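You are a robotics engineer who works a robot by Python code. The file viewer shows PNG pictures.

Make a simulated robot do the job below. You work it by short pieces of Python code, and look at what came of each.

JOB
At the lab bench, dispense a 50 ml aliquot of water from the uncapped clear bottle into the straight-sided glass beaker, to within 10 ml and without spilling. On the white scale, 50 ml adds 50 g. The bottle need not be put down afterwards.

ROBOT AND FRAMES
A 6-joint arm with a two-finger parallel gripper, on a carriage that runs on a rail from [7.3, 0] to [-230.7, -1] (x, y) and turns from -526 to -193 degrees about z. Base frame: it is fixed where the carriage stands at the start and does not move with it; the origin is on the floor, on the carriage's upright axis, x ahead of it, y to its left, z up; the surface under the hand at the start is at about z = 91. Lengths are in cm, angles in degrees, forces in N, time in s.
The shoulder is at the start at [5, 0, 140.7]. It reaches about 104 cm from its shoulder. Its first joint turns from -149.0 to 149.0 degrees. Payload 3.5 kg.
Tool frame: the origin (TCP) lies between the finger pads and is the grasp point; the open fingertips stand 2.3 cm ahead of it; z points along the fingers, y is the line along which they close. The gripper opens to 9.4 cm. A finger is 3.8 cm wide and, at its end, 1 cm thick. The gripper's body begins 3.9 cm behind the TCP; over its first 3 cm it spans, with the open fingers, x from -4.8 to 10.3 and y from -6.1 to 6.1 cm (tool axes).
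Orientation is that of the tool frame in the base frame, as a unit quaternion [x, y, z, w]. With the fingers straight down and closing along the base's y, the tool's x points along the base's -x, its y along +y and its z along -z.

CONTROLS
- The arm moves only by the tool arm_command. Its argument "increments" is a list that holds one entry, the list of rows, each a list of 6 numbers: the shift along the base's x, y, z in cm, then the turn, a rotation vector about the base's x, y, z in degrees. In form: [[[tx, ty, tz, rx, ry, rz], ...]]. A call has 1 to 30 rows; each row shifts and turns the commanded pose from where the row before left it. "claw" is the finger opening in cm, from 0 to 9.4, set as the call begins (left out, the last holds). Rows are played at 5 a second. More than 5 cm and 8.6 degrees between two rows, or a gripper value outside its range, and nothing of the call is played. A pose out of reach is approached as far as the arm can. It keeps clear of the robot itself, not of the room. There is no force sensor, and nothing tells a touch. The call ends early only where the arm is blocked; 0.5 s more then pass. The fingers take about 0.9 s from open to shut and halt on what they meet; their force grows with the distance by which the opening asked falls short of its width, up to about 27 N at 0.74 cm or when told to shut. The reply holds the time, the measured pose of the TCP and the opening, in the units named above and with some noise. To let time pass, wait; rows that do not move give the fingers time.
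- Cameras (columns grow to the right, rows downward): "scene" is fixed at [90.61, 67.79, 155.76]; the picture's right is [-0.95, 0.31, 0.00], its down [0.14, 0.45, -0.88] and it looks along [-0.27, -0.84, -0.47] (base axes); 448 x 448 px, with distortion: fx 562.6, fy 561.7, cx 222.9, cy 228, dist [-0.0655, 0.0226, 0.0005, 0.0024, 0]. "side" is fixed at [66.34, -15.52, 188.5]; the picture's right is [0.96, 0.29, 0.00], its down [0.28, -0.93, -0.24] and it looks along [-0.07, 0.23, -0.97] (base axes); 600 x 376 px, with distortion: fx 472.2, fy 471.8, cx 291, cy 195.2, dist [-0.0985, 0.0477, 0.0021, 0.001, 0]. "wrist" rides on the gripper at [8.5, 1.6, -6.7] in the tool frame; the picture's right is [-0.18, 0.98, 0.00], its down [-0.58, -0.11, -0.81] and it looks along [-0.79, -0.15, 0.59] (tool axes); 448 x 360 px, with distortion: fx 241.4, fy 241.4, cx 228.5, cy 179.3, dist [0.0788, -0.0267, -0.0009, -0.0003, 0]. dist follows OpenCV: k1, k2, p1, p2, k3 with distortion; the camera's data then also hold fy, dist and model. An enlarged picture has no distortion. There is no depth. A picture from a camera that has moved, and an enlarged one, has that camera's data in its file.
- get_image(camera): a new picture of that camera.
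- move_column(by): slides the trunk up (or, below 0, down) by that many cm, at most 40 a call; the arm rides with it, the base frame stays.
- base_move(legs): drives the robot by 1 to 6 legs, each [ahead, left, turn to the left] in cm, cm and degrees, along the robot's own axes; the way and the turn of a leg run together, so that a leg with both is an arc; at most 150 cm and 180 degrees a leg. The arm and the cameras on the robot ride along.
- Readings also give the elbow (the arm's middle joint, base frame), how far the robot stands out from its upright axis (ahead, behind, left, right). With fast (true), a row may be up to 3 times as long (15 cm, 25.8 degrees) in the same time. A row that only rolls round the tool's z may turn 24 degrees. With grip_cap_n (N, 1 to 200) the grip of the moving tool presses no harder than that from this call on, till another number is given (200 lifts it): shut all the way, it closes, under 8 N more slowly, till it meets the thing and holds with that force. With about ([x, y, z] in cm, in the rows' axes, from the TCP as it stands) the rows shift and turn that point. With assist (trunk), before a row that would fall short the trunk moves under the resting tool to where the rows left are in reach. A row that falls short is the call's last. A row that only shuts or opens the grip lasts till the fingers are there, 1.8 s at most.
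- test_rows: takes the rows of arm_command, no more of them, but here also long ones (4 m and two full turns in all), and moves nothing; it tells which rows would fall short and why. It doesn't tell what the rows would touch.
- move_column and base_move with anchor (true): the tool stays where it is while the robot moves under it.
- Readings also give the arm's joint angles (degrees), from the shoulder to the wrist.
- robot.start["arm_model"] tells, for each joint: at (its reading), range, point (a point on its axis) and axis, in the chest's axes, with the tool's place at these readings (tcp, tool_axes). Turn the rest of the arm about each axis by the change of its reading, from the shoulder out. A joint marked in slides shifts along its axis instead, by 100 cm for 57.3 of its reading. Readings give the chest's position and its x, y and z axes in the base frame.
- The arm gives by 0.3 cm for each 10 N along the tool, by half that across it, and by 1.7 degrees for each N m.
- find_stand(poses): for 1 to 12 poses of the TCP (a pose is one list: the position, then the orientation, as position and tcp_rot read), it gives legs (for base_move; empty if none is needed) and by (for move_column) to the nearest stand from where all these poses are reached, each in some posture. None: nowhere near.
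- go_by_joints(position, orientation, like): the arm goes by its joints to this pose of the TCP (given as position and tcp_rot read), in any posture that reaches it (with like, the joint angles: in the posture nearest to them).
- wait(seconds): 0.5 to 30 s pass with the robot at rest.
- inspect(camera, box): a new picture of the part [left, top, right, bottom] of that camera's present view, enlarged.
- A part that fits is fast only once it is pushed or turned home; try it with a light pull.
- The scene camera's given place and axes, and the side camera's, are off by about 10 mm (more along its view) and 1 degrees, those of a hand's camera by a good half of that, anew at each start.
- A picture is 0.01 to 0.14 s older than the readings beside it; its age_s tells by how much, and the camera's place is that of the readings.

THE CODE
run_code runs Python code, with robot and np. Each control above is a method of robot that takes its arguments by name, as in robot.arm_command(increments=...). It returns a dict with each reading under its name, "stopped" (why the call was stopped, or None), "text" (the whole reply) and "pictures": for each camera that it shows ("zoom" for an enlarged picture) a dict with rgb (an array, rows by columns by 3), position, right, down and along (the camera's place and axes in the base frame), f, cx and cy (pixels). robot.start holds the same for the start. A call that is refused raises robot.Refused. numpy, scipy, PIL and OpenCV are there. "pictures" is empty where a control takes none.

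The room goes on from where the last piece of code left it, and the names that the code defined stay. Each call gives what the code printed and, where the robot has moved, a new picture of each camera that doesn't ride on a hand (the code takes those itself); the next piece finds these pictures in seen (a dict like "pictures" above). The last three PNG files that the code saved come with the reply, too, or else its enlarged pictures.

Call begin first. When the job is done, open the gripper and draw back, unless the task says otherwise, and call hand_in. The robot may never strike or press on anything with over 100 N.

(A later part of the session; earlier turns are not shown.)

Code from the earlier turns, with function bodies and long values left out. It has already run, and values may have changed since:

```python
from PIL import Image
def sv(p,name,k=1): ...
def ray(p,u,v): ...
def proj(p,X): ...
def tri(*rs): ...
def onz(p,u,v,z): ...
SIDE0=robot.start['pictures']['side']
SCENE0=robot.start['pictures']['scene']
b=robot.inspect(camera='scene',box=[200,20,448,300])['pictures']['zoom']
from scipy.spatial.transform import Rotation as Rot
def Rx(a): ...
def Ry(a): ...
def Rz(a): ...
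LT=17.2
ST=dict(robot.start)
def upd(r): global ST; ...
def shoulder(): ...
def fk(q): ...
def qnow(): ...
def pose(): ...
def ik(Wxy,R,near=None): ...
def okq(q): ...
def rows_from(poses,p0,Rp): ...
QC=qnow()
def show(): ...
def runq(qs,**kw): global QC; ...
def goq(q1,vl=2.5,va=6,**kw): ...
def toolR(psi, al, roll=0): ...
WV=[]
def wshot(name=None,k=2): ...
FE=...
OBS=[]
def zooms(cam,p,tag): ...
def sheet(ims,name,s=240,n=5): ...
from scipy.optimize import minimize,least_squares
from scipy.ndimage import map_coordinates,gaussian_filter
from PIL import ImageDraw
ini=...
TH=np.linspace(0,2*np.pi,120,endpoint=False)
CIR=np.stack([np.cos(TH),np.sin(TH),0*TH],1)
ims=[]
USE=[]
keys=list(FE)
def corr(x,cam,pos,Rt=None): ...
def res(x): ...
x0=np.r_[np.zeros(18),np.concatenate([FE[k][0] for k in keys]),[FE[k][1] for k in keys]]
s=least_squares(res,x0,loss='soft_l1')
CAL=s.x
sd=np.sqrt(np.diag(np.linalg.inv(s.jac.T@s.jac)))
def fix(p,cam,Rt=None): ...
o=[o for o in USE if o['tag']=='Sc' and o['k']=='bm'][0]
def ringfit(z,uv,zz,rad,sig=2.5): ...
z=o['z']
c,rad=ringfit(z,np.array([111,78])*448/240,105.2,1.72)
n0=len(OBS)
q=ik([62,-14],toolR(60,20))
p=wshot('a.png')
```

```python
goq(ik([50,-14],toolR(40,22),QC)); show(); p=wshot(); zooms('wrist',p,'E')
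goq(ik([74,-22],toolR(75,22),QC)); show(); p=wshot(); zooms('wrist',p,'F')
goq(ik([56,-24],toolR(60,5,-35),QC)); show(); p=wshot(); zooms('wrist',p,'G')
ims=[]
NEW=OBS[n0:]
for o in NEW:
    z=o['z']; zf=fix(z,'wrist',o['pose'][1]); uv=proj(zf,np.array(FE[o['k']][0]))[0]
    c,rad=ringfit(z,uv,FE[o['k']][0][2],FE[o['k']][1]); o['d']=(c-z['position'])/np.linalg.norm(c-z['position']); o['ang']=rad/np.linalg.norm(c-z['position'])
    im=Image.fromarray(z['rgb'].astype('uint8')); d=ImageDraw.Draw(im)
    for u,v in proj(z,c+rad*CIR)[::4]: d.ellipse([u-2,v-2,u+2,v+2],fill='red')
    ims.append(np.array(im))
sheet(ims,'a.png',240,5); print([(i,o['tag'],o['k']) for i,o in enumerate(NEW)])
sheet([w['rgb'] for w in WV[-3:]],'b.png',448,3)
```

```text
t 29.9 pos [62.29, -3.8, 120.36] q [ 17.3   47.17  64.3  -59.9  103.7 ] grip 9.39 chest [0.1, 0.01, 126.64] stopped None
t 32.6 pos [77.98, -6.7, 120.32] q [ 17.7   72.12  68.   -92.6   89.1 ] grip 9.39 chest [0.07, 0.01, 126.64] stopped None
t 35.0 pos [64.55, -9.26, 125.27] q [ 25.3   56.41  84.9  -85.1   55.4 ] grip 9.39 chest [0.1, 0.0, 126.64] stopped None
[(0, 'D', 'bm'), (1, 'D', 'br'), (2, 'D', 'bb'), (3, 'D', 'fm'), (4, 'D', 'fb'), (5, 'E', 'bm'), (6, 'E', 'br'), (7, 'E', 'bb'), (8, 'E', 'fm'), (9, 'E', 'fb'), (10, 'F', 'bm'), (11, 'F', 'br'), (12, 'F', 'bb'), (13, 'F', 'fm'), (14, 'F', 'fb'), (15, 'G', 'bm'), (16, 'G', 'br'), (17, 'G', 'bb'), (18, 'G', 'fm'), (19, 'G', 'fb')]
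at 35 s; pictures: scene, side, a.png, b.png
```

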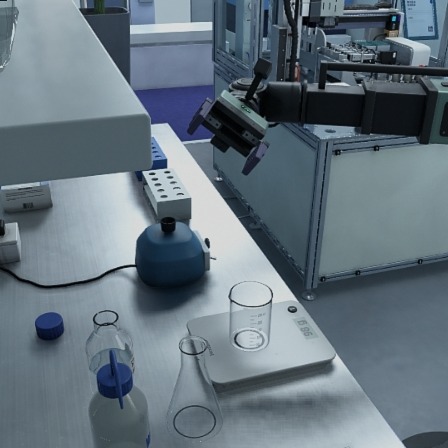

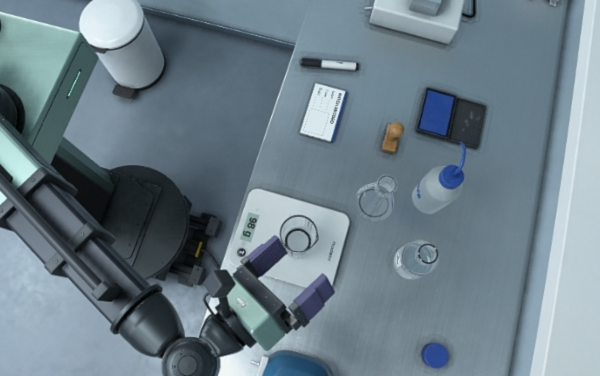

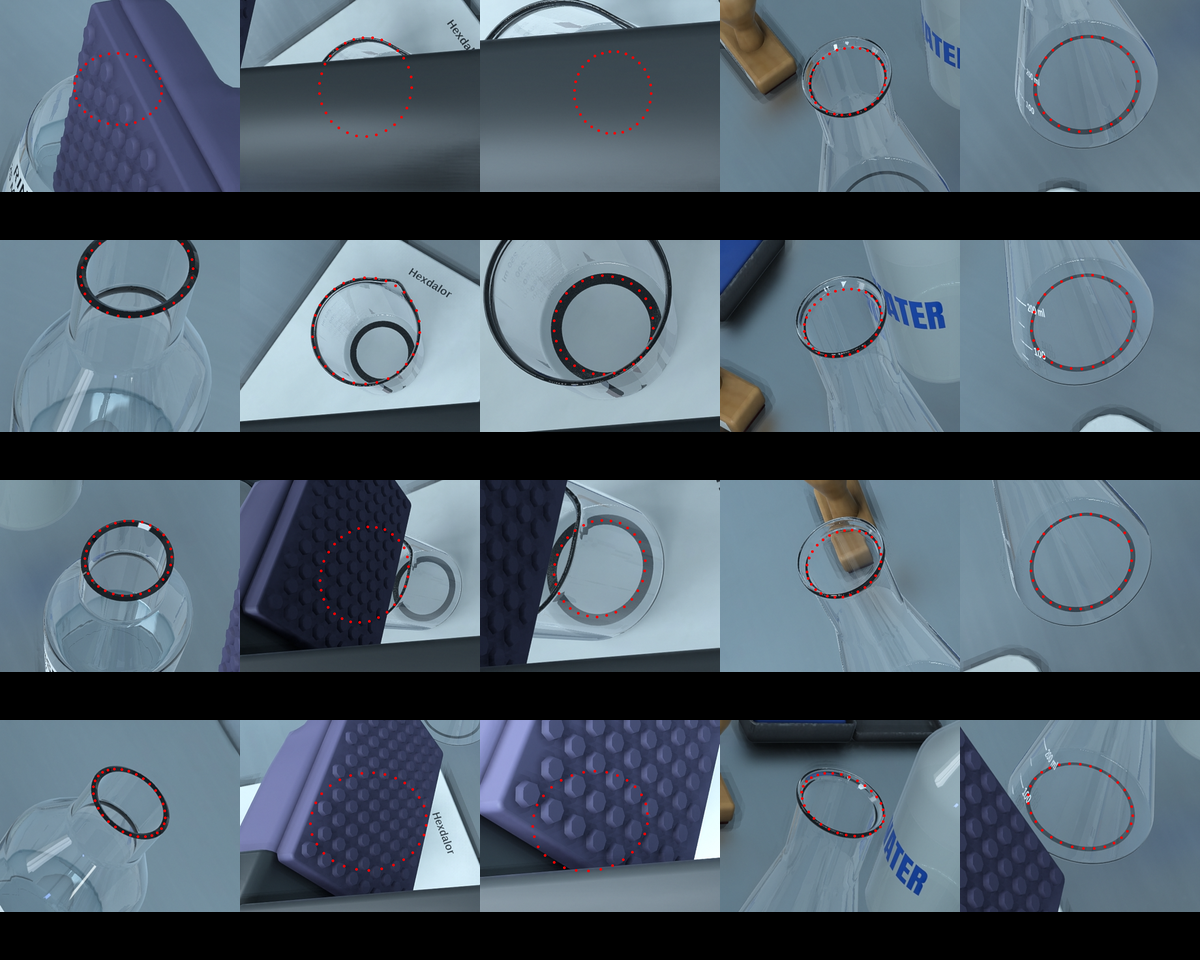

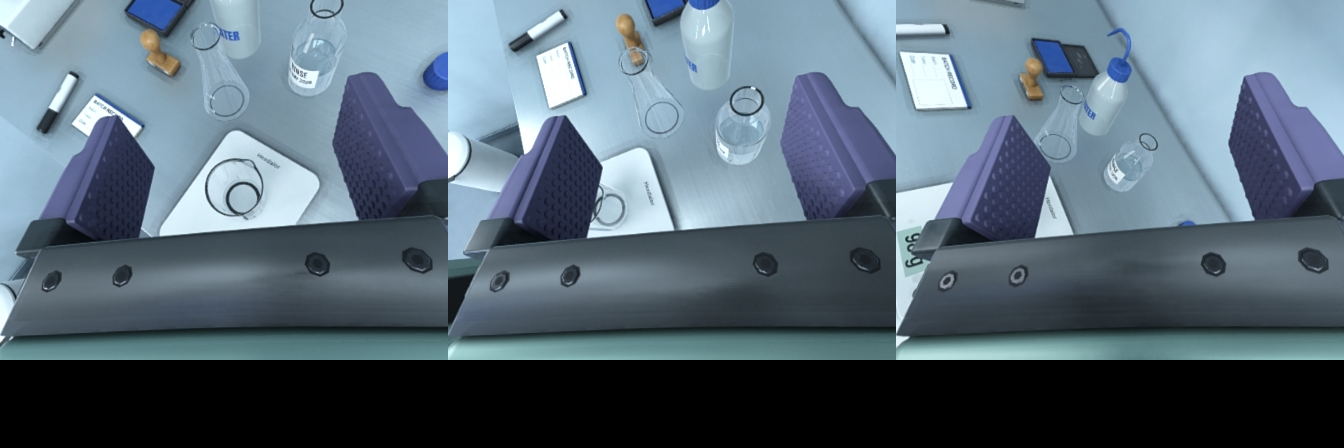

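```python
USE=[o for o in USE if o['k']!='fm' or o['cam']!='wrist']+[NEW[i] for i in (4,5,6,7,9,10,14,15,19)]
def res(x):
    out=[]
    for o in USE:
        po,dR=corr(x,o['cam'],o['z']['position'],o['pose'][1]); X=x[18+3*keys.index(o['k']):][:3]
        v=X-po; n=np.linalg.norm(v); out+=list(np.cross(v/n,dR@o['d'])/(0.003 if o['cam']=='wrist' else 0.001))
        if o['k'] not in('fm','bb'): out.append((o['ang']*n/x[33+keys.index(o['k'])]-1)/0.01)
    out+=list(x[:3]/.35)+list(x[3:6]/.4)+list(x[6:9]/.8)+list(x[9:12]/.7)+list(x[12:15]/.8)+list(x[15:18]/.7)
    P=x[18:33].reshape(5,3); out+=list((P[1,:2]-P[2,:2])/.05)+list((P[3,:2]-P[4,:2])/.05)+[x[36]-1.8,x[35]-2.4]
    return np.array(out)
s=least_squares(res,CAL,loss='soft_l1'); CAL=s.x; print(CAL[:18].reshape(3,6)); sd=np.sqrt(np.diag(np.linalg.inv(s.jac.T@s.jac)))
for i,k in enumerate(keys): print(k,CAL[18+3*i:21+3*i],CAL[33+i].round(2),sd[18+3*i:21+3*i]); FE[k]=(list(CAL[18+3*i:21+3*i]),CAL[33+i])
print(np.abs(s.fun).max(),np.sqrt((s.fun**2).mean()))
BM=np.array(FE['bm'][0]); BR=np.array(FE['br'][0])
def over(p,rings,name=None,k=2,pts=()):
    im=Image.fromarray(p['rgb'].astype('uint8')); im=im.resize((int(im.width*k),int(im.height*k)),Image.LANCZOS); d=ImageDraw.Draw(im)
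    for P,col in rings:
        for u,v in (proj(p,P)+.5)*k: d.ellipse([u-1,v-1,u+1,v+1],fill=col)
    if name: im.save(name)
    return np.array(im)
prof=[(0,1.85,'red'),(2.3,1.85,'orange'),(5,3.5,'yellow'),(7.5,3.3,'cyan'),(BM[2]-91,3.5,'lime')]
rg=[(BM-[0,0,h]+r*CIR[::3],c) for h,r,c in prof]
zg=dict(robot.inspect(camera='wrist',box=[190,120,280,205])['pictures']['zoom'])
over(fix(zg,'wrist'),rg,'a.png'); over(fix(b,'scene') if isinstance(b,dict) and 0 else fix(robot.inspect(camera='scene',box=[60,300,160,410])['pictures']['zoom'],'scene'),rg,'b.png')
over(fix(c0 if 0 else robot.inspect(camera='side',box=[380,225,455,295])['pictures']['zoom'],'side'),rg,'c.png',1.5)
```

```text
[[-0.63 -0.18  0.22  0.   -0.31  0.3 ]
 [-0.31  0.53  0.51  0.69  0.14  0.06]
 [-0.08  1.17 -0.62  1.23  0.48  0.14]]
bm [ 86.54   3.11 104.51] 1.71 [0.09 0.09 0.12]
br [ 63.01   0.28 102.12] 3.47 [0.09 0.07 0.13]
bb [63.    0.32 92.68] 2.4 [0.09 0.08 0.14]
fm [ 76.16  13.32 105.46] 1.8 [0.08 0.1  0.2 ]
fb [76.15 13.34 90.92] 3.01 [0.08 0.09 0.13]
3.0380222459441053 0.6034812589829707
at 35 s; pictures: a.png, b.png, c.png
```

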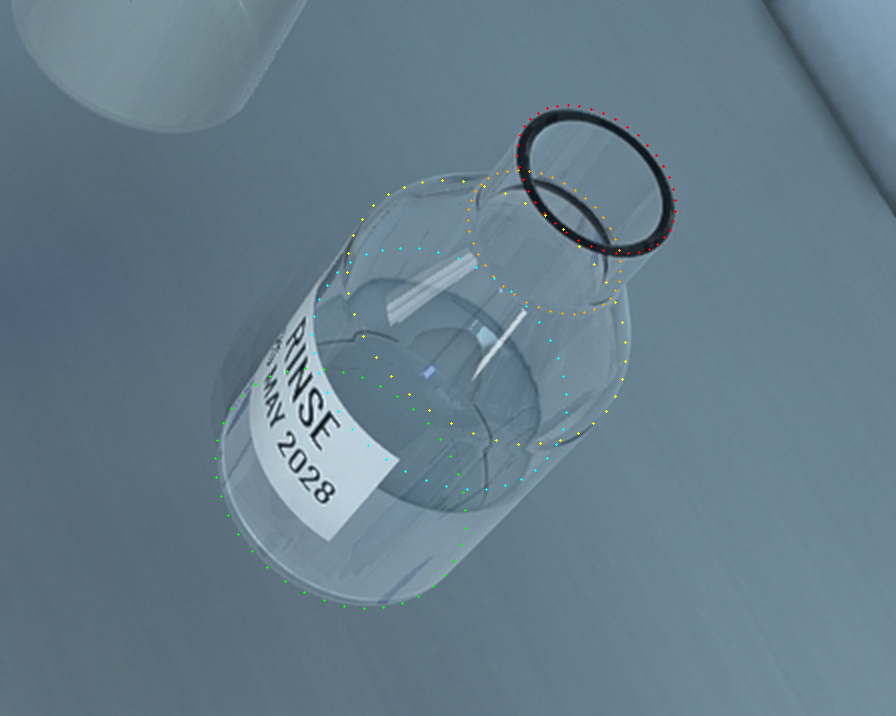

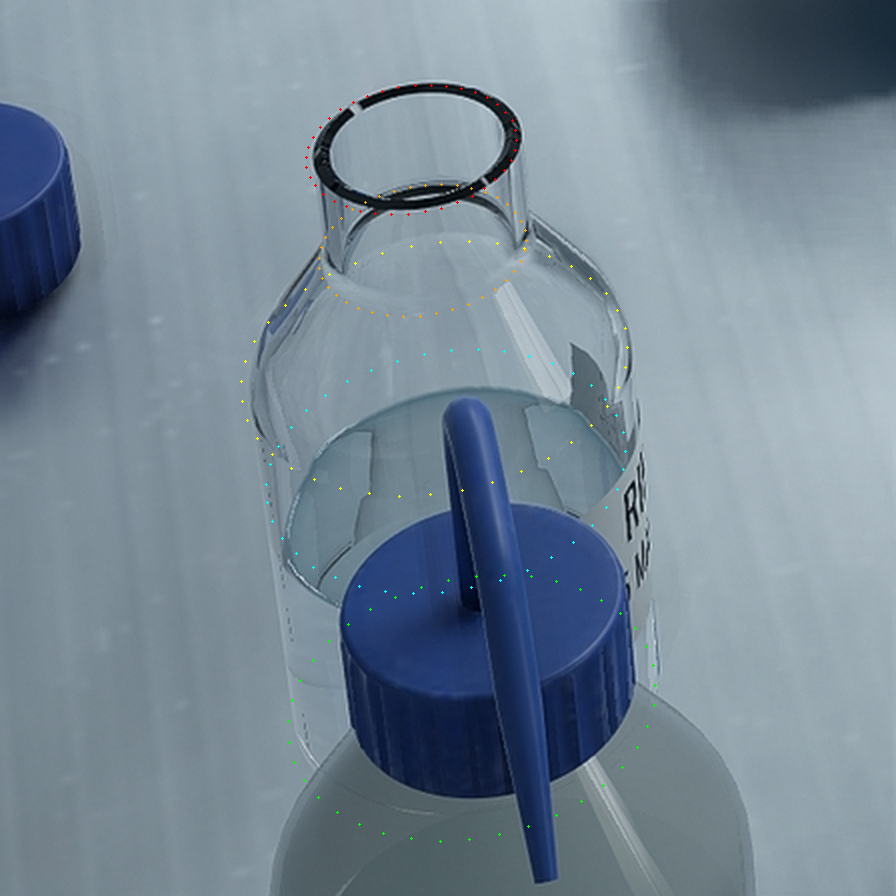

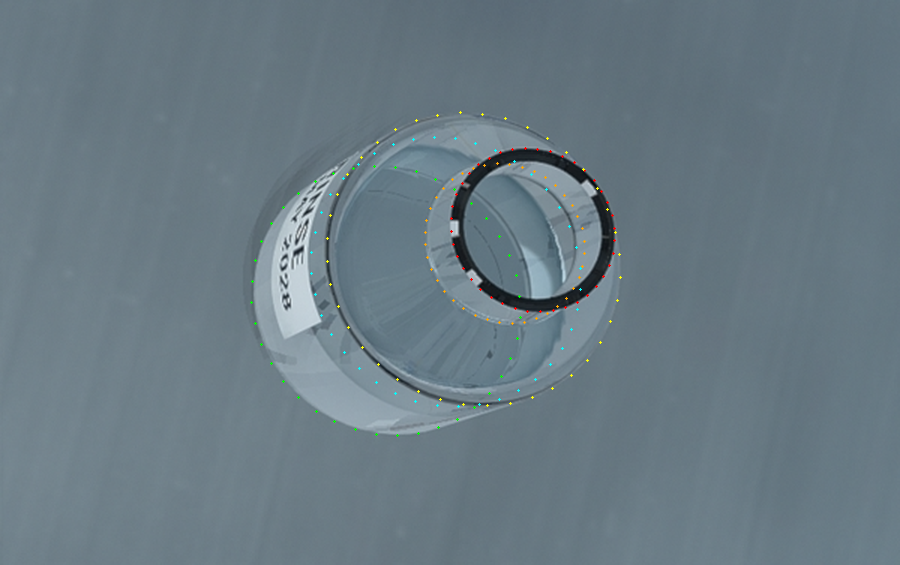

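```python
SF=fix(SIDE0,'side'); CF=fix(SCENE0,'scene')
print('cup',tri(ray(CF,168,221),ray(fix(WV[1],'wrist'),33/2,172/2)))
for z in (92,95,98): print(z,onz(SF,285,350,z),onz(SF,320,358,z),onz(CF,168,287,z))
PSI,AL=78,18
RG=toolR(PSI,AL); hd=np.array([np.cos(np.radians(PSI)),np.sin(np.radians(PSI)),0])
TG=np.array([BM[0],BM[1],97.3])-0.4*hd; WG=TG-LT*RG[:,2]; print(TG,WG,ik(WG,RG,QC))
goq(ik(WG-2.5*hd,RG,QC)); show()
r=upd(robot.move_column(by=-12)); show()
p=wshot(); 
rg=[(BM-[0,0,h]+r*CIR[::3],c) for h,r,c in prof]
over(fix(p,'wrist'),rg,'a.png')
```

```text
cup (array([ 70.33, -27.89, 102.  ]), [0.15, 0.15])
92 [ 66.72 -21.    92.  ] [ 73.75 -20.47  92.  ] [ 72.52 -19.43  92.  ]
95 [ 66.7  -20.81  95.  ] [ 73.51 -20.31  95.  ] [ 73.37 -15.23  95.  ]
98 [ 66.68 -20.63  98.  ] [ 73.27 -20.14  98.  ] [ 74.23 -11.03  98.  ]
[86.46  2.72 97.3 ] [ 83.05 -13.28 102.62] [  9.67  79.08  71.99 -87.78  90.72]
t 38.4 pos [85.72, 0.14, 121.44] q [ 11.5   78.93  72.   -89.3   90.2 ] grip 9.39 chest [0.07, 0.0, 126.64] stopped None
t 40.2 pos [85.79, 0.33, 109.51] q [ 11.5   78.93  71.9  -89.2   90.2 ] grip 9.39 chest [0.05, -0.01, 114.75] stopped None
at 40 s; pictures: scene, side, a.png
```

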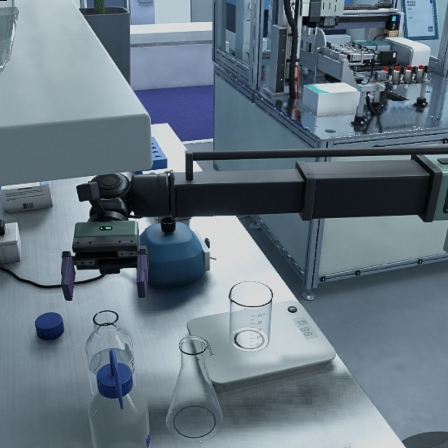

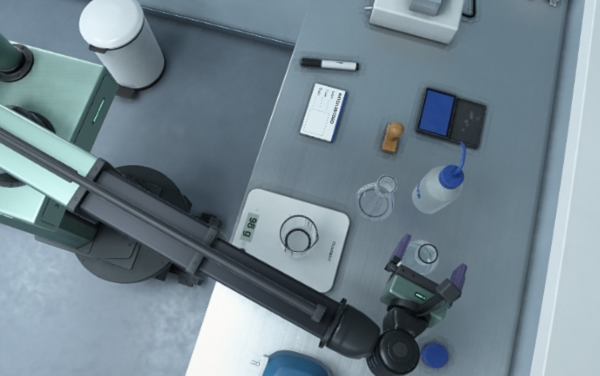

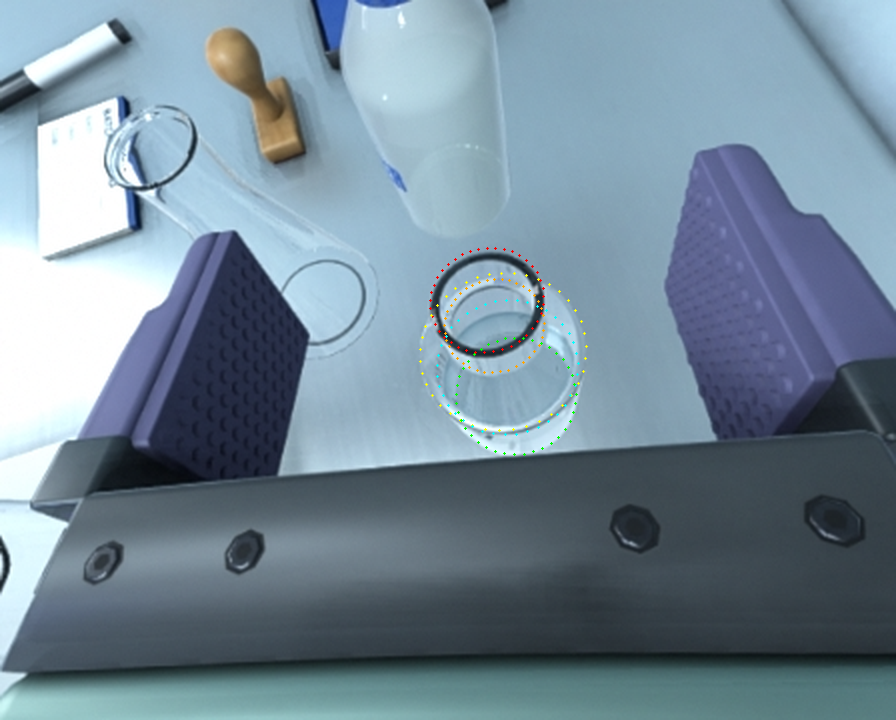

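```python
goq(ik(WG-1.8*hd,RG,QC)); show()
r=upd(robot.move_column(by=-7.5)); show()
p=wshot(); over(fix(p,'wrist'),rg,'a.png')
sv(robot.inspect(camera='side',box=[200,176,520,376])['pictures']['zoom'],'b.png',1.6)
sv(robot.inspect(camera='scene',box=[40,180,340,448])['pictures']['zoom'],'c.png',2)
```

```text
t 41.2 pos [86.01, 0.99, 109.36] q [ 11.   79.1  72.1 -88.8  90.3] grip 9.39 chest [-0.02, 0.08, 114.62] stopped None
t 42.6 pos [85.96, 0.99, 101.86] q [ 11.   79.1  72.1 -88.8  90.3] grip 9.39 chest [0.02, 0.05, 107.26] stopped None
at 43 s; pictures: scene, side, a.png, b.png, c.png
```

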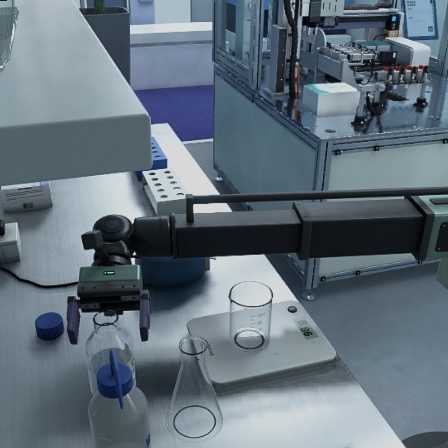

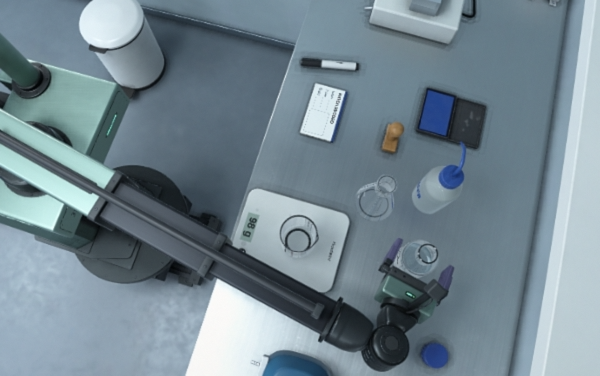

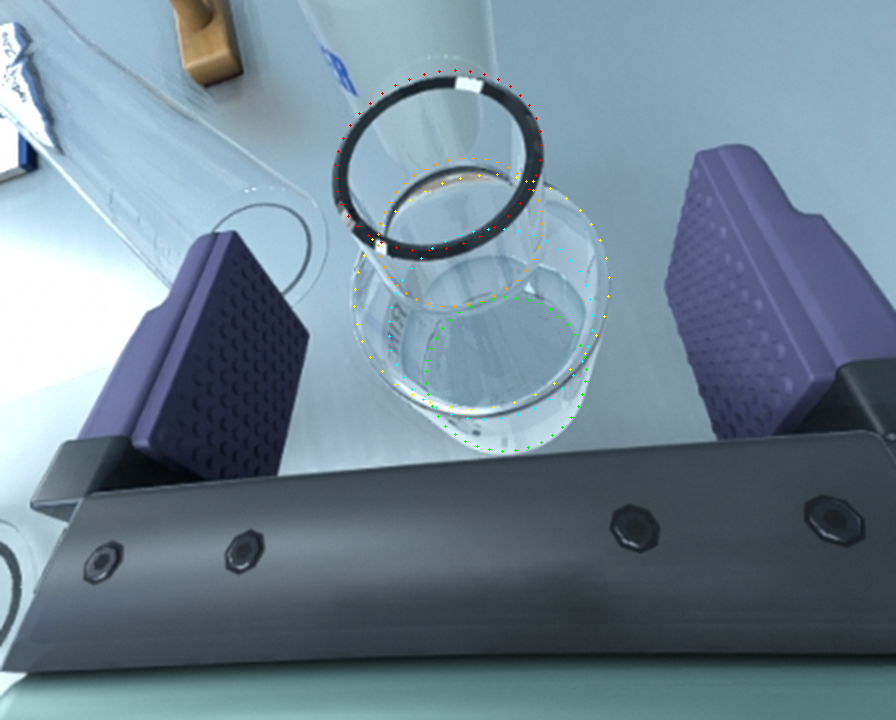

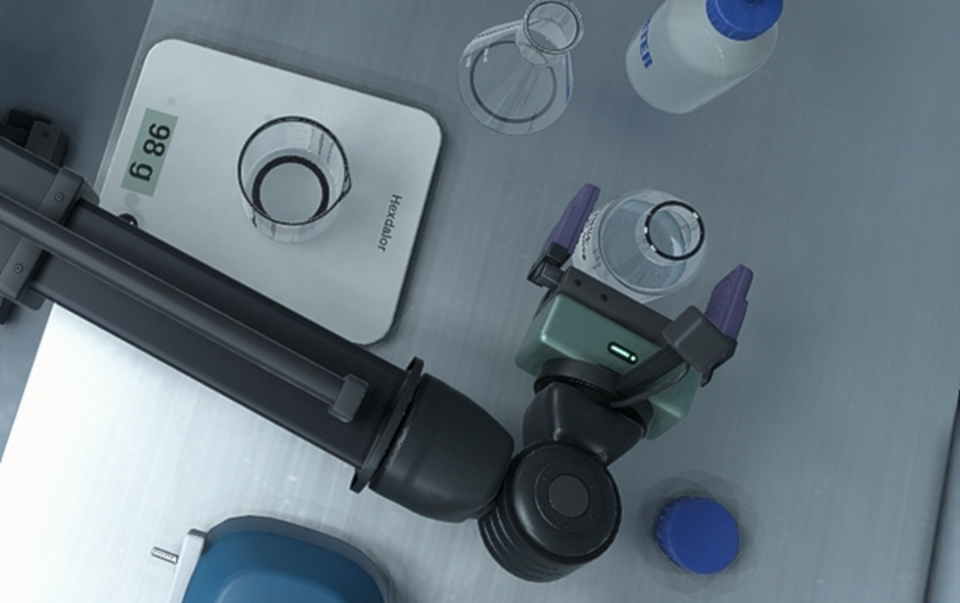

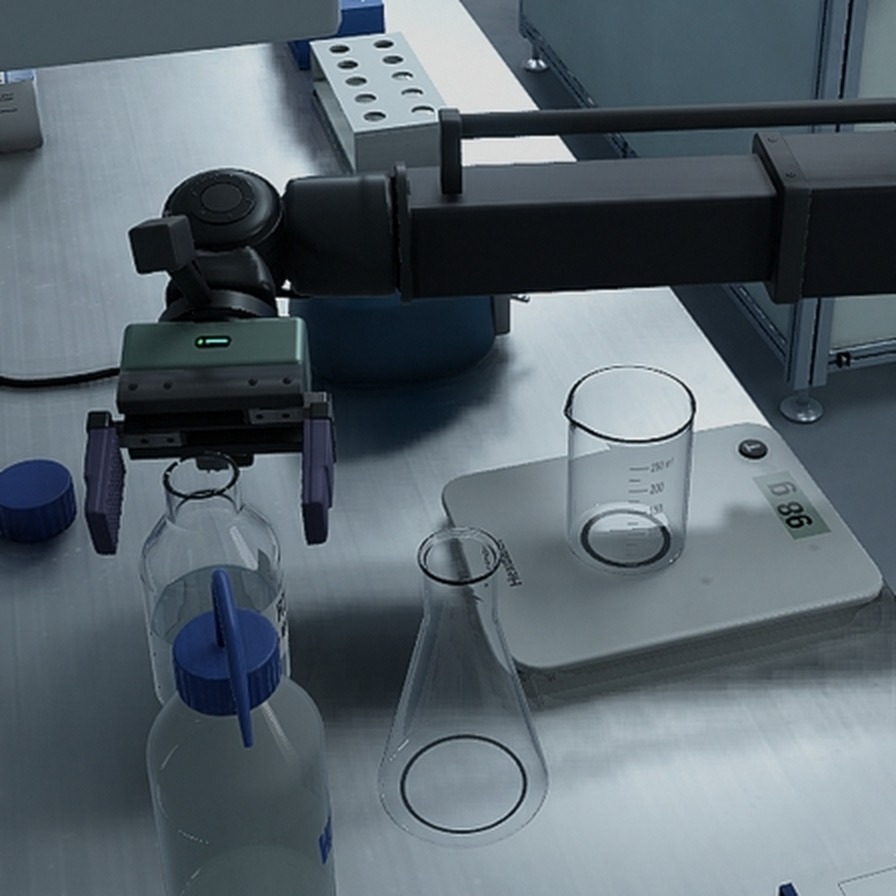

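```python
TG=np.array([BM[0],BM[1],97.3])-0.85*hd; WG=TG-LT*RG[:,2]
r=upd(robot.move_column(by=-4.6)); show()
goq(ik(WG,RG,QC),vl=0.6); show(); print(TG)
p=wshot(); over(fix(p,'wrist'),rg,'a.png')
sv(robot.inspect(camera='side',box=[330,210,490,330])['pictures']['zoom'],'b.png',1.6)
P,R=pose(); print('axis in tool',R.T@(np.array([BM[0],BM[1],P[2]])-P))
```

```text
t 43.7 pos [85.97, 0.94, 97.29] q [ 11.    78.93  72.   -88.8   90.3 ] grip 9.39 chest [-0.03, 0.03, 102.55] stopped None
t 44.8 pos [86.39, 2.24, 97.26] q [ 10.   79.1  72.  -87.9  90.6] grip 9.39 chest [-0.03, 0.03, 102.55] stopped None
[86.36  2.28 97.3 ]
axis in tool [ 0.27 -0.04  0.84]
at 45 s; pictures: scene, side, a.png, b.png
```

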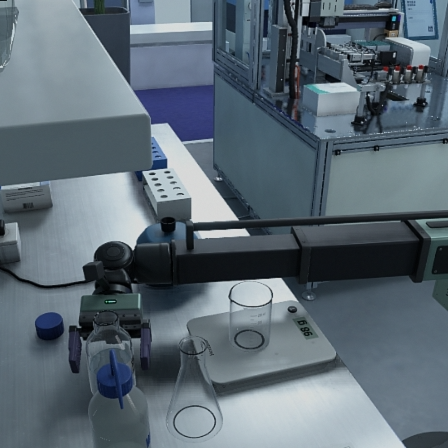

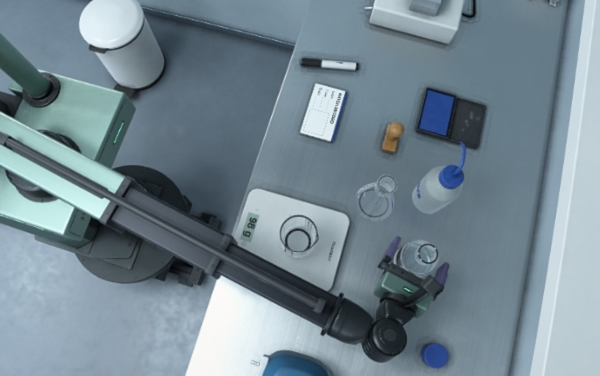

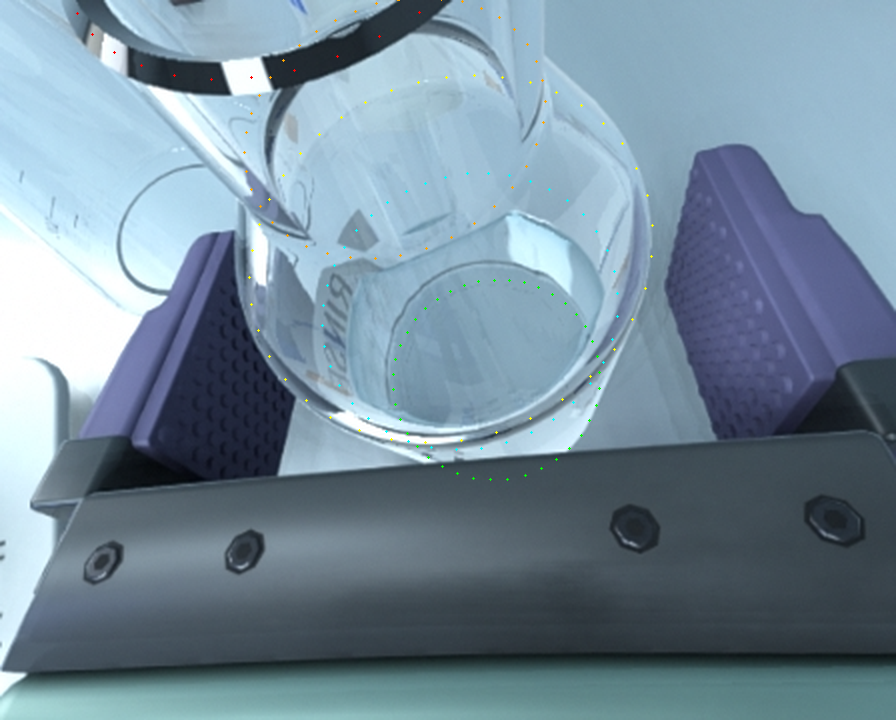

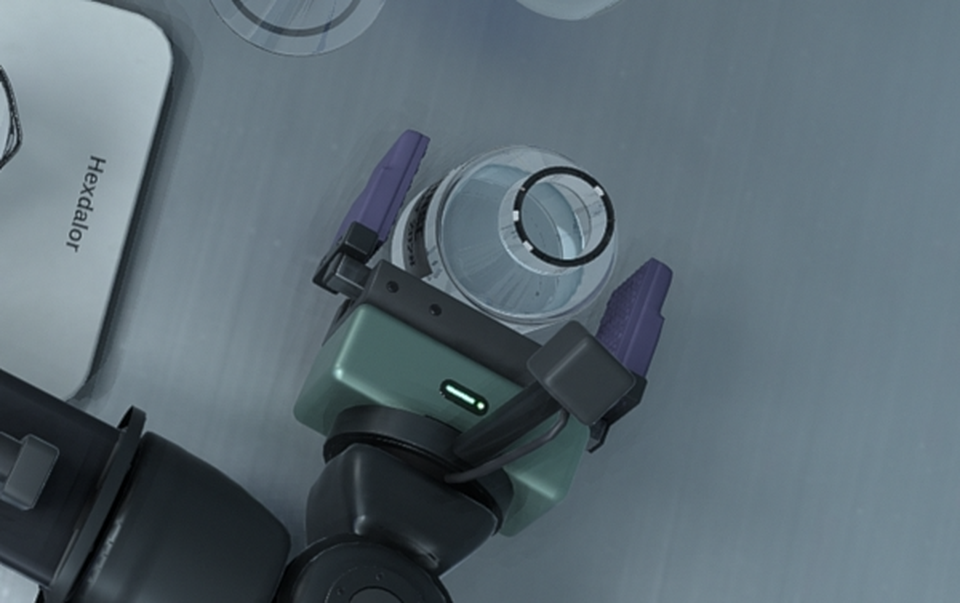

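```python
Z=[0.]*6
r=upd(robot.arm_command(increments=[[Z]*3],claw=7.6)); show()
r=upd(robot.arm_command(increments=[[Z]*6],claw=5.6)); show()
g0=wshot(); P,R=pose()
MT=R.T@(BM-P); AT=R.T@np.array([0,0,1.]); print('mouth in tool',MT,AT)
r=upd(robot.move_column(by=2)); show()
g1=wshot()
sheet([g0['rgb'],g1['rgb']],'a.png',448,2)
sv(robot.inspect(camera='side',box=[330,210,490,330])['pictures']['zoom'],'b.png',1.6)
```

```text
t 45.9 pos [86.39, 2.24, 97.27] q [ 10.   79.1  72.  -87.9  90.6] grip 7.58 chest [-0.03, 0.03, 102.55] stopped None
t 47.7 pos [86.39, 2.24, 97.27] q [ 10.   79.1  72.  -87.9  90.6] grip 6.96 chest [-0.03, 0.03, 102.55] stopped None
mouth in tool [ 7.15 -0.04 -1.39] [ 0.95  0.   -0.31]
t 48.5 pos [86.41, 2.33, 99.32] q [ 10.   79.1  71.9 -87.8  90.6] grip 6.96 chest [0.08, -0.0, 104.7] stopped None
at 48 s; pictures: scene, side, a.png, b.png
```

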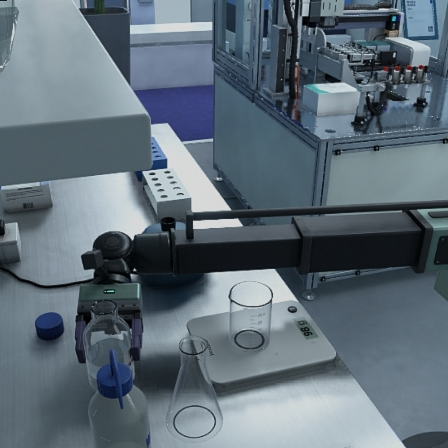

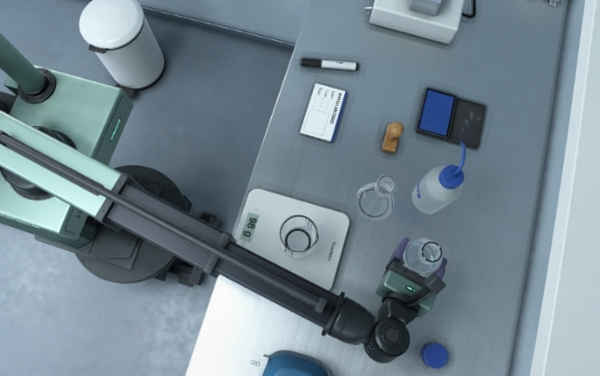

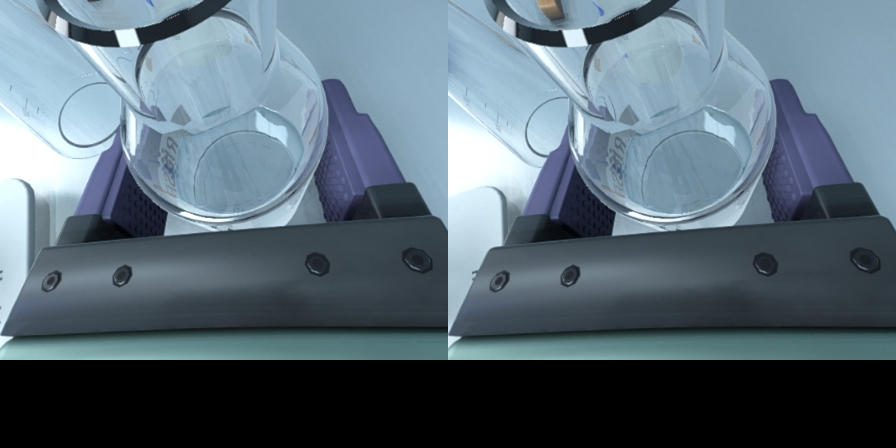

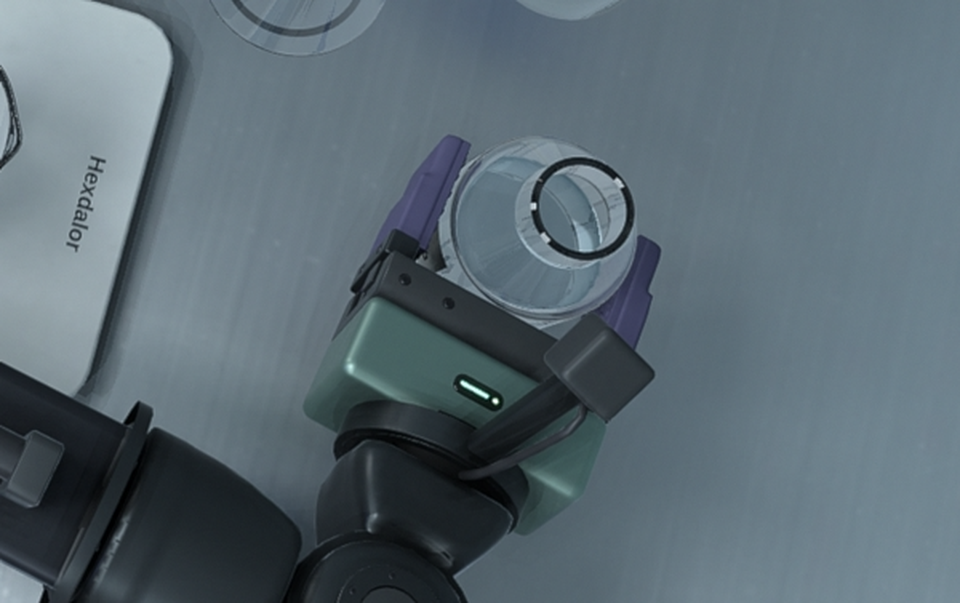

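```python
r=upd(robot.move_column(by=7.4)); show()
from scipy.optimize import brentq
RB=toolR(0,AL)
def bpose(th,A,s,lip):
    B=Rz(A)@Ry(th); R=B@Rz(s)@RB; M=np.array(lip,float)-1.7*B[:,0]; return M-R@MT,R
def wristof(P,R): return P-LT*R[:,2]
def spin_for(th,A,lipz):
    zw=shoulder()[0][2]; return brentq(lambda s:wristof(*bpose(th,A,s,[0,0,lipz]))[2]-zw,-135,-25)
def q_for(th,A,s,lipxy,near):
    P,R=bpose(th,A,s,[lipxy[0],lipxy[1],0]); return ik(wristof(P,R),R,near)
def bstate(P,R):
    a=R@AT; th=np.degrees(np.arccos(a[2])); A=np.degrees(np.arctan2(a[1],a[0]))%360; B=Rz(A)@Ry(th); return th,A,P+R@MT+1.7*B[:,0]
# point model of bottle and hand (tool frame)
e1=np.array([0,1.,0]); e2=np.cross(AT,e1)
hh=np.arange(0,13.8,.4); rr=np.interp(hh,[0,2.3,3.6,5,13.7],[1.9,1.9,3.0,3.5,3.5])
BP=np.concatenate([MT-h*AT+r*(np.outer(CIR[::5,0],e1)+np.outer(CIR[::5,1],e2)) for h,r in zip(hh,rr)])
def box(x,y,z): return np.array(np.meshgrid(np.linspace(*x,7),np.linspace(*y,9),np.linspace(*z,9))).reshape(3,-1).T
HP=np.concatenate([box((-2,2),(3.5,5),(-3.9,2.3)),box((-2,2),(-5,-3.5),(-3.9,2.3)),box((-3,3),(-5.3,5.3),(-9.5,-3.9)),box((-4.8,-3),(-2.5,2.5),(-10,-5)),box((6.5,10.3),(-.3,3.5),(-9.5,-5.5)),box((-4,4),(-4.5,4.5),(-21,-9.5))])
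def dcyl(X,c,r,top): 
    a=np.hypot(X[:,0]-c[0],X[:,1]-c[1])-r; b=X[:,2]-top
    return np.where((a>0)&(b>0),np.hypot(a,b),np.maximum(a,b)).min()
def clear(q):
    P,R=fk(q); o=[]
    for X in (BP,HP):
        X=P+X@R.T; o.append(min(dcyl(X,BR,3.7,102.3),dcyl(X,BR+[3.5,-.4,0],.8,102.3)))
    X=P+np.r_[BP,HP]@R.T
    return np.array(o+[min(dcyl(X,[76.15,13.3],2.3,105.7),dcyl(X,[76.15,13.3],4.3,99)),dcyl(X,[70.3,-27.9],8,102.5),dcyl(X,[87.2,18],4,115)])
AZ=180; LIP=np.array([BR[0]+0.9,BR[1],104.6])
for th in (65,70,75,80,85,90):
    s=spin_for(th,AZ,LIP[2]); q=q_for(th,AZ,s,LIP,QC); print(th,round(s,1),q,bstate(*fk(q))[2],clear(q))
# volume kept at each tilt
g=np.mgrid[-3.3:3.3:.1,-3.3:3.3:.1,0.05:13.3:.1].reshape(3,-1).T
g=g[np.hypot(g[:,0],g[:,1])<np.interp(g[:,2],[0,2.3,3.6,5,13.7],[1.57,1.57,2.7,3.25,3.25])]
print('water',(g[:,2]>8.5).sum()*1e-3)
for th in (65,70,74,76,78,80,82,84,86,88,90):
    t=np.radians(th); print(th,round((((-g[:,2])*np.cos(t)-(g[:,0]-1.57)*np.sin(t))<0).sum()*1e-3),end='; ')
```

```text
t 49.9 pos [86.33, 2.15, 106.65] q [ 10.1  79.1  71.9 -87.9  90.6] grip 6.96 chest [0.11, 0.05, 111.97] stopped None
65 -65.0 [ 13.44  66.17  60.18 -95.35  15.99] [ 63.91   0.28 104.6 ] [-0.36  0.55  5.36  4.84 13.41]
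70 -66.8 [ 13.8   65.41  62.68 -92.93  12.2 ] [ 63.91   0.28 104.6 ] [-0.12  0.98  5.67  4.9  13.29]
75 -68.2 [ 14.1   64.71  65.08 -90.82   8.19] [ 63.91   0.28 104.6 ] [ 0.1   1.37  6.05  5.02 13.18]
80 -69.3 [ 14.36  64.05  67.4  -88.99   4.01] [ 63.91   0.28 104.6 ] [ 0.36  1.72  6.61  5.2  13.14]
85 -70.2 [ 14.6   63.42  69.66 -87.41  -0.33] [ 63.91   0.28 104.6 ] [ 0.7   2.    7.2   5.44 13.17]
90 -70.9 [ 14.81  62.81  71.86 -86.04  -4.8 ] [ 63.91   0.28 104.6 ] [ 1.03  2.19  7.24  5.73 13.22]
water 159.024
65 283; 70 251; 74 215; 76 196; 78 177; 80 157; 82 138; 84 119; 86 100; 88 82; 90 66;
at 50 s; pictures: scene, side
```

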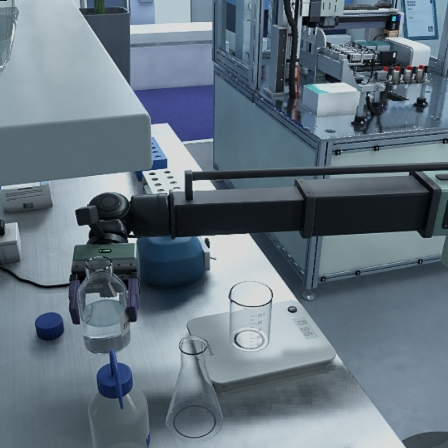

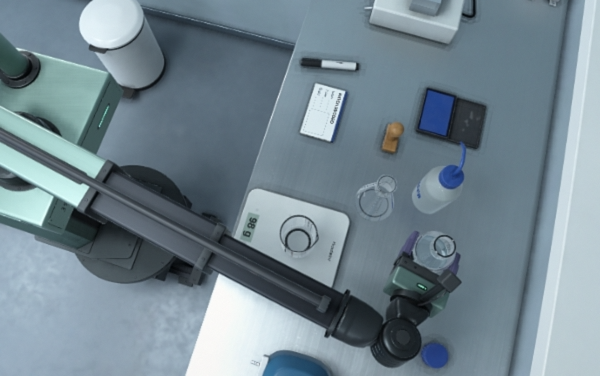

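```python
lipz=lambda th:105.25+(80-th)*0.065
print(bstate(*pose()))
q0=q_for(0,AZ,-90,[75,BR[1]],QC); print(q0,clear(q0))
s60=spin_for(60,AZ,lipz(60)); print(s60)
path=[];near=q0
for t in np.linspace(0,1,46)[1:]:
    u=(1-np.cos(np.pi*t))/2
    near=q_for(60*u,AZ,-90+(s60+90)*u**1.5,[75+(65.2-75)*u,BR[1]],near); path.append(near)
C=np.array([clear(q) for q in path]); print(C.min(0)); print(np.array([clear(QC+(q0-QC)*t) for t in np.linspace(0,1,10)]).min(0))
assert C.min()>0.9
goq(q0,vl=0.9,va=2); show()
runq(path[:23]); runq(path[23:]); show(); print(bstate(*pose()))
upd(robot.wait(seconds=1.5))
def bring(P,R):
    E=R@(np.outer(CIR[::3,0],e1)+np.outer(CIR[::3,1],e2)).T
    return [(P+R@(MT-h*AT)+r*E.T,c) for h,r,c in [(0,1.71,'red'),(5,3.5,'yellow'),(13.6,3.5,'lime')]]+[(BR+3.47*CIR[::3],'cyan')]
def look(ov=True):
    rg=bring(*pose()) if ov else []
    over(fix(robot.inspect(camera='side',box=[230,185,390,285])['pictures']['zoom'],'side'),rg,'a.png',1.6)
    over(fix(robot.inspect(camera='scene',box=[130,200,330,370])['pictures']['zoom'],'scene'),rg,'b.png',2)
look(); wshot('c.png',1.5)
```

```text
(np.float64(0.09269879273783672), np.float64(38.90207403550385), array([ 87.81,   4.1 , 113.88]))
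[  13.36   73.62   71.53 -102.7    85.8 ] [ 5.9   4.86  5.39  5.99 12.72]
-70.94532025955644
[ 1.15  1.23  5.39  4.15 12.38]
[5.9  4.86 5.06 5.99 7.35]
t 53.4 pos [76.64, -0.74, 106.76] q [  13.5    73.52   71.7  -102.6    85.8 ] grip 6.96 chest [0.1, 0.05, 111.97] stopped None
t 63.1 pos [72.32, -0.73, 104.73] q [ 13.9   67.24  64.7  -95.9   22.5 ] grip 6.96 chest [0.1, 0.05, 112.01] stopped None
(np.float64(60.19021765882753), np.float64(179.8017739847371), array([ 65.04,   0.12, 106.57]))
at 65 s; pictures: scene, side, a.png, b.png, c.png
```

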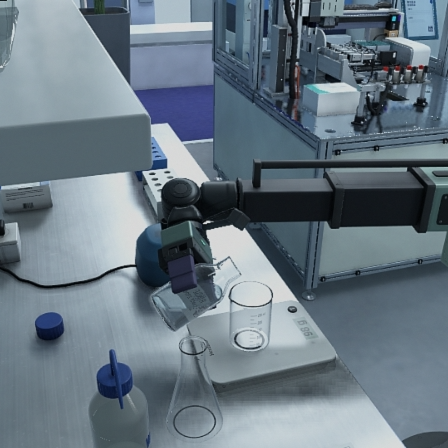

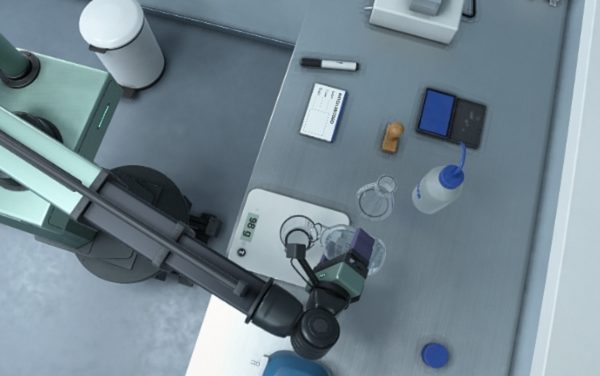

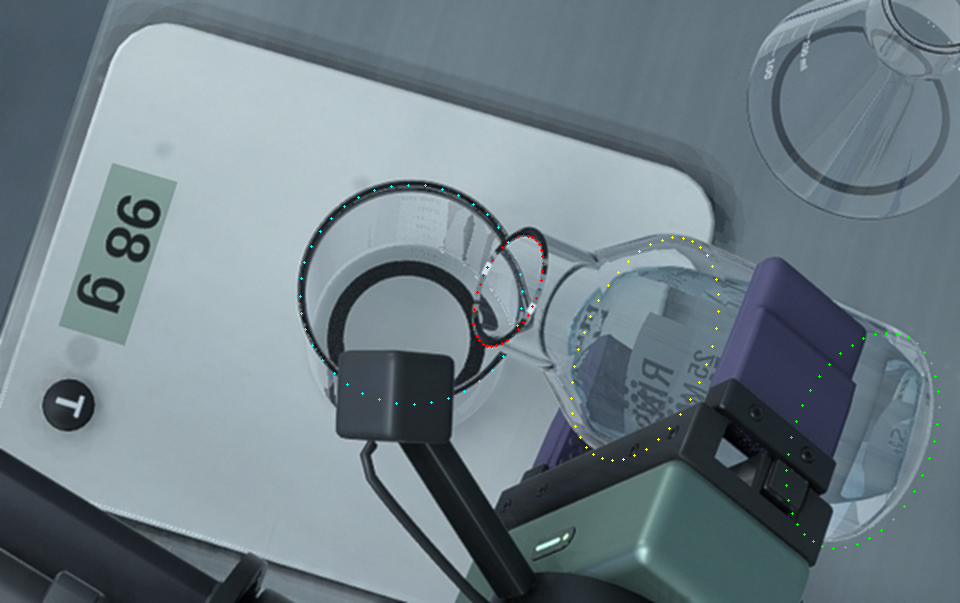

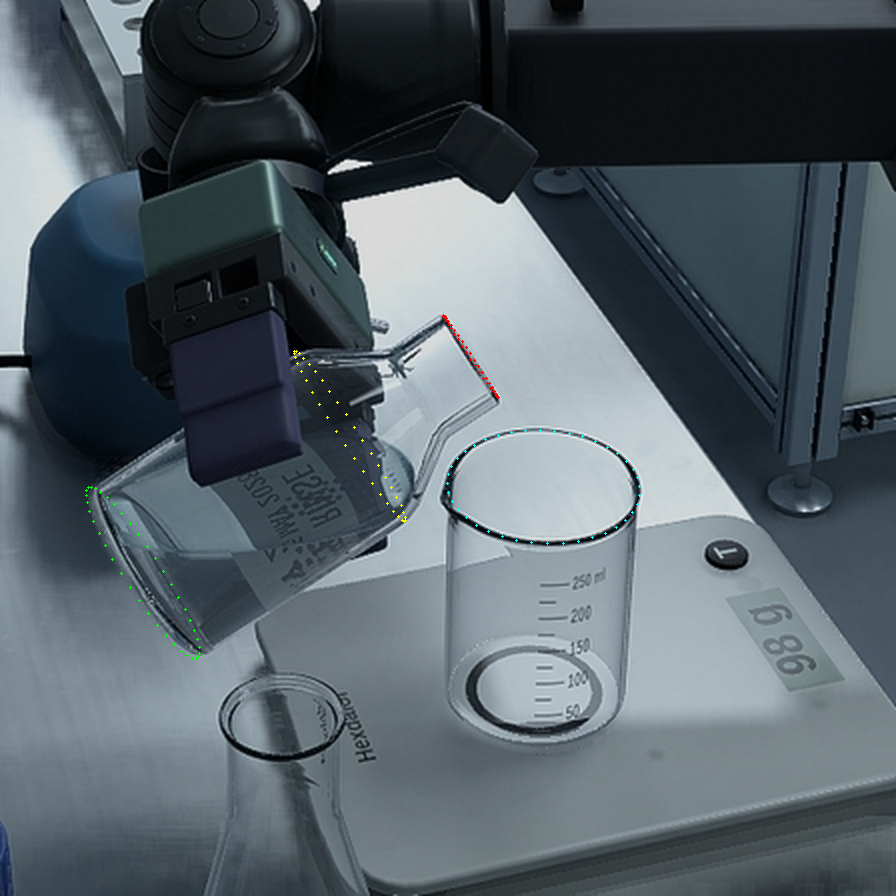

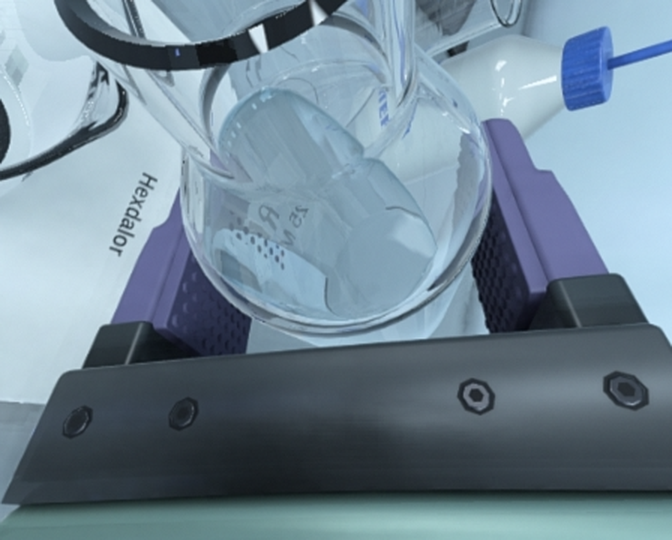

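```python
TH_=60.; LX=np.array([65.2,BR[1]])
def tilt(th1,lxy=None,n=10,hold=0):
    global TH_,LX
    l1=LX if lxy is None else np.array(lxy,float); path=[];near=QC
    for t in np.arange(1,n+1)/n:
        u=(1-np.cos(np.pi*t))/2; th=TH_+(th1-TH_)*u
        near=q_for(th,AZ,spin_for(th,AZ,lipz(th)),LX+(l1-LX)*u,near); path.append(near)
    c=np.array([clear(q) for q in path]).min(0); assert c.min()>0.75,c
    runq(path); TH_=th1; LX=l1
    if hold: upd(robot.wait(seconds=hold))
    th,A,l=bstate(*pose()); print('t',ST['time'],'tilt',round(th,2),'az',round(A,1),'lip',l,'clear',c,'grip',ST['gripper_width'])
tilt(70,[64.0,BR[1]+.1],n=15); tilt(75,[63.9,BR[1]+.1],n=10,hold=1.5)
look(); wshot('c.png',1.5)
```

```text
Traceback (most recent call last):
  File "code16", line 13, in <module>
    tilt(70,[64.0,BR[1]+.1],n=15); tilt(75,[63.9,BR[1]+.1],n=10,hold=1.5)
    ~~~~^^^^^^^^^^^^^^^^^^^^^^^^^
  File "code16", line 9, in tilt
    c=np.array([clear(q) for q in path]).min(0); assert c.min()>0.75,c
                                                        ^^^^^^^^^^^^
AssertionError: [ 0.69  0.97  5.62  4.47 12.91]
at 65 s; pictures: none, as the robot has not moved
```

```python
lipz=lambda th:105.35+(80-th)*0.065
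tilt(68,[64.6,BR[1]+.1],n=12); tilt(75,[64.0,BR[1]+.1],n=12,hold=1.5)
look(); wshot('c.png',1.5)
```

```text
t 67.0 tilt 67.77 az 180.2 lip [ 64.52   0.26 106.22] clear [ 1.08  1.23  5.64  4.45 12.85] grip 6.96
t 71.4 tilt 75.04 az 179.9 lip [ 63.97   0.33 105.67] clear [ 0.91  1.34  5.98  4.66 12.86] grip 6.96
at 71 s; pictures: scene, side, a.png, b.png, c.png
```

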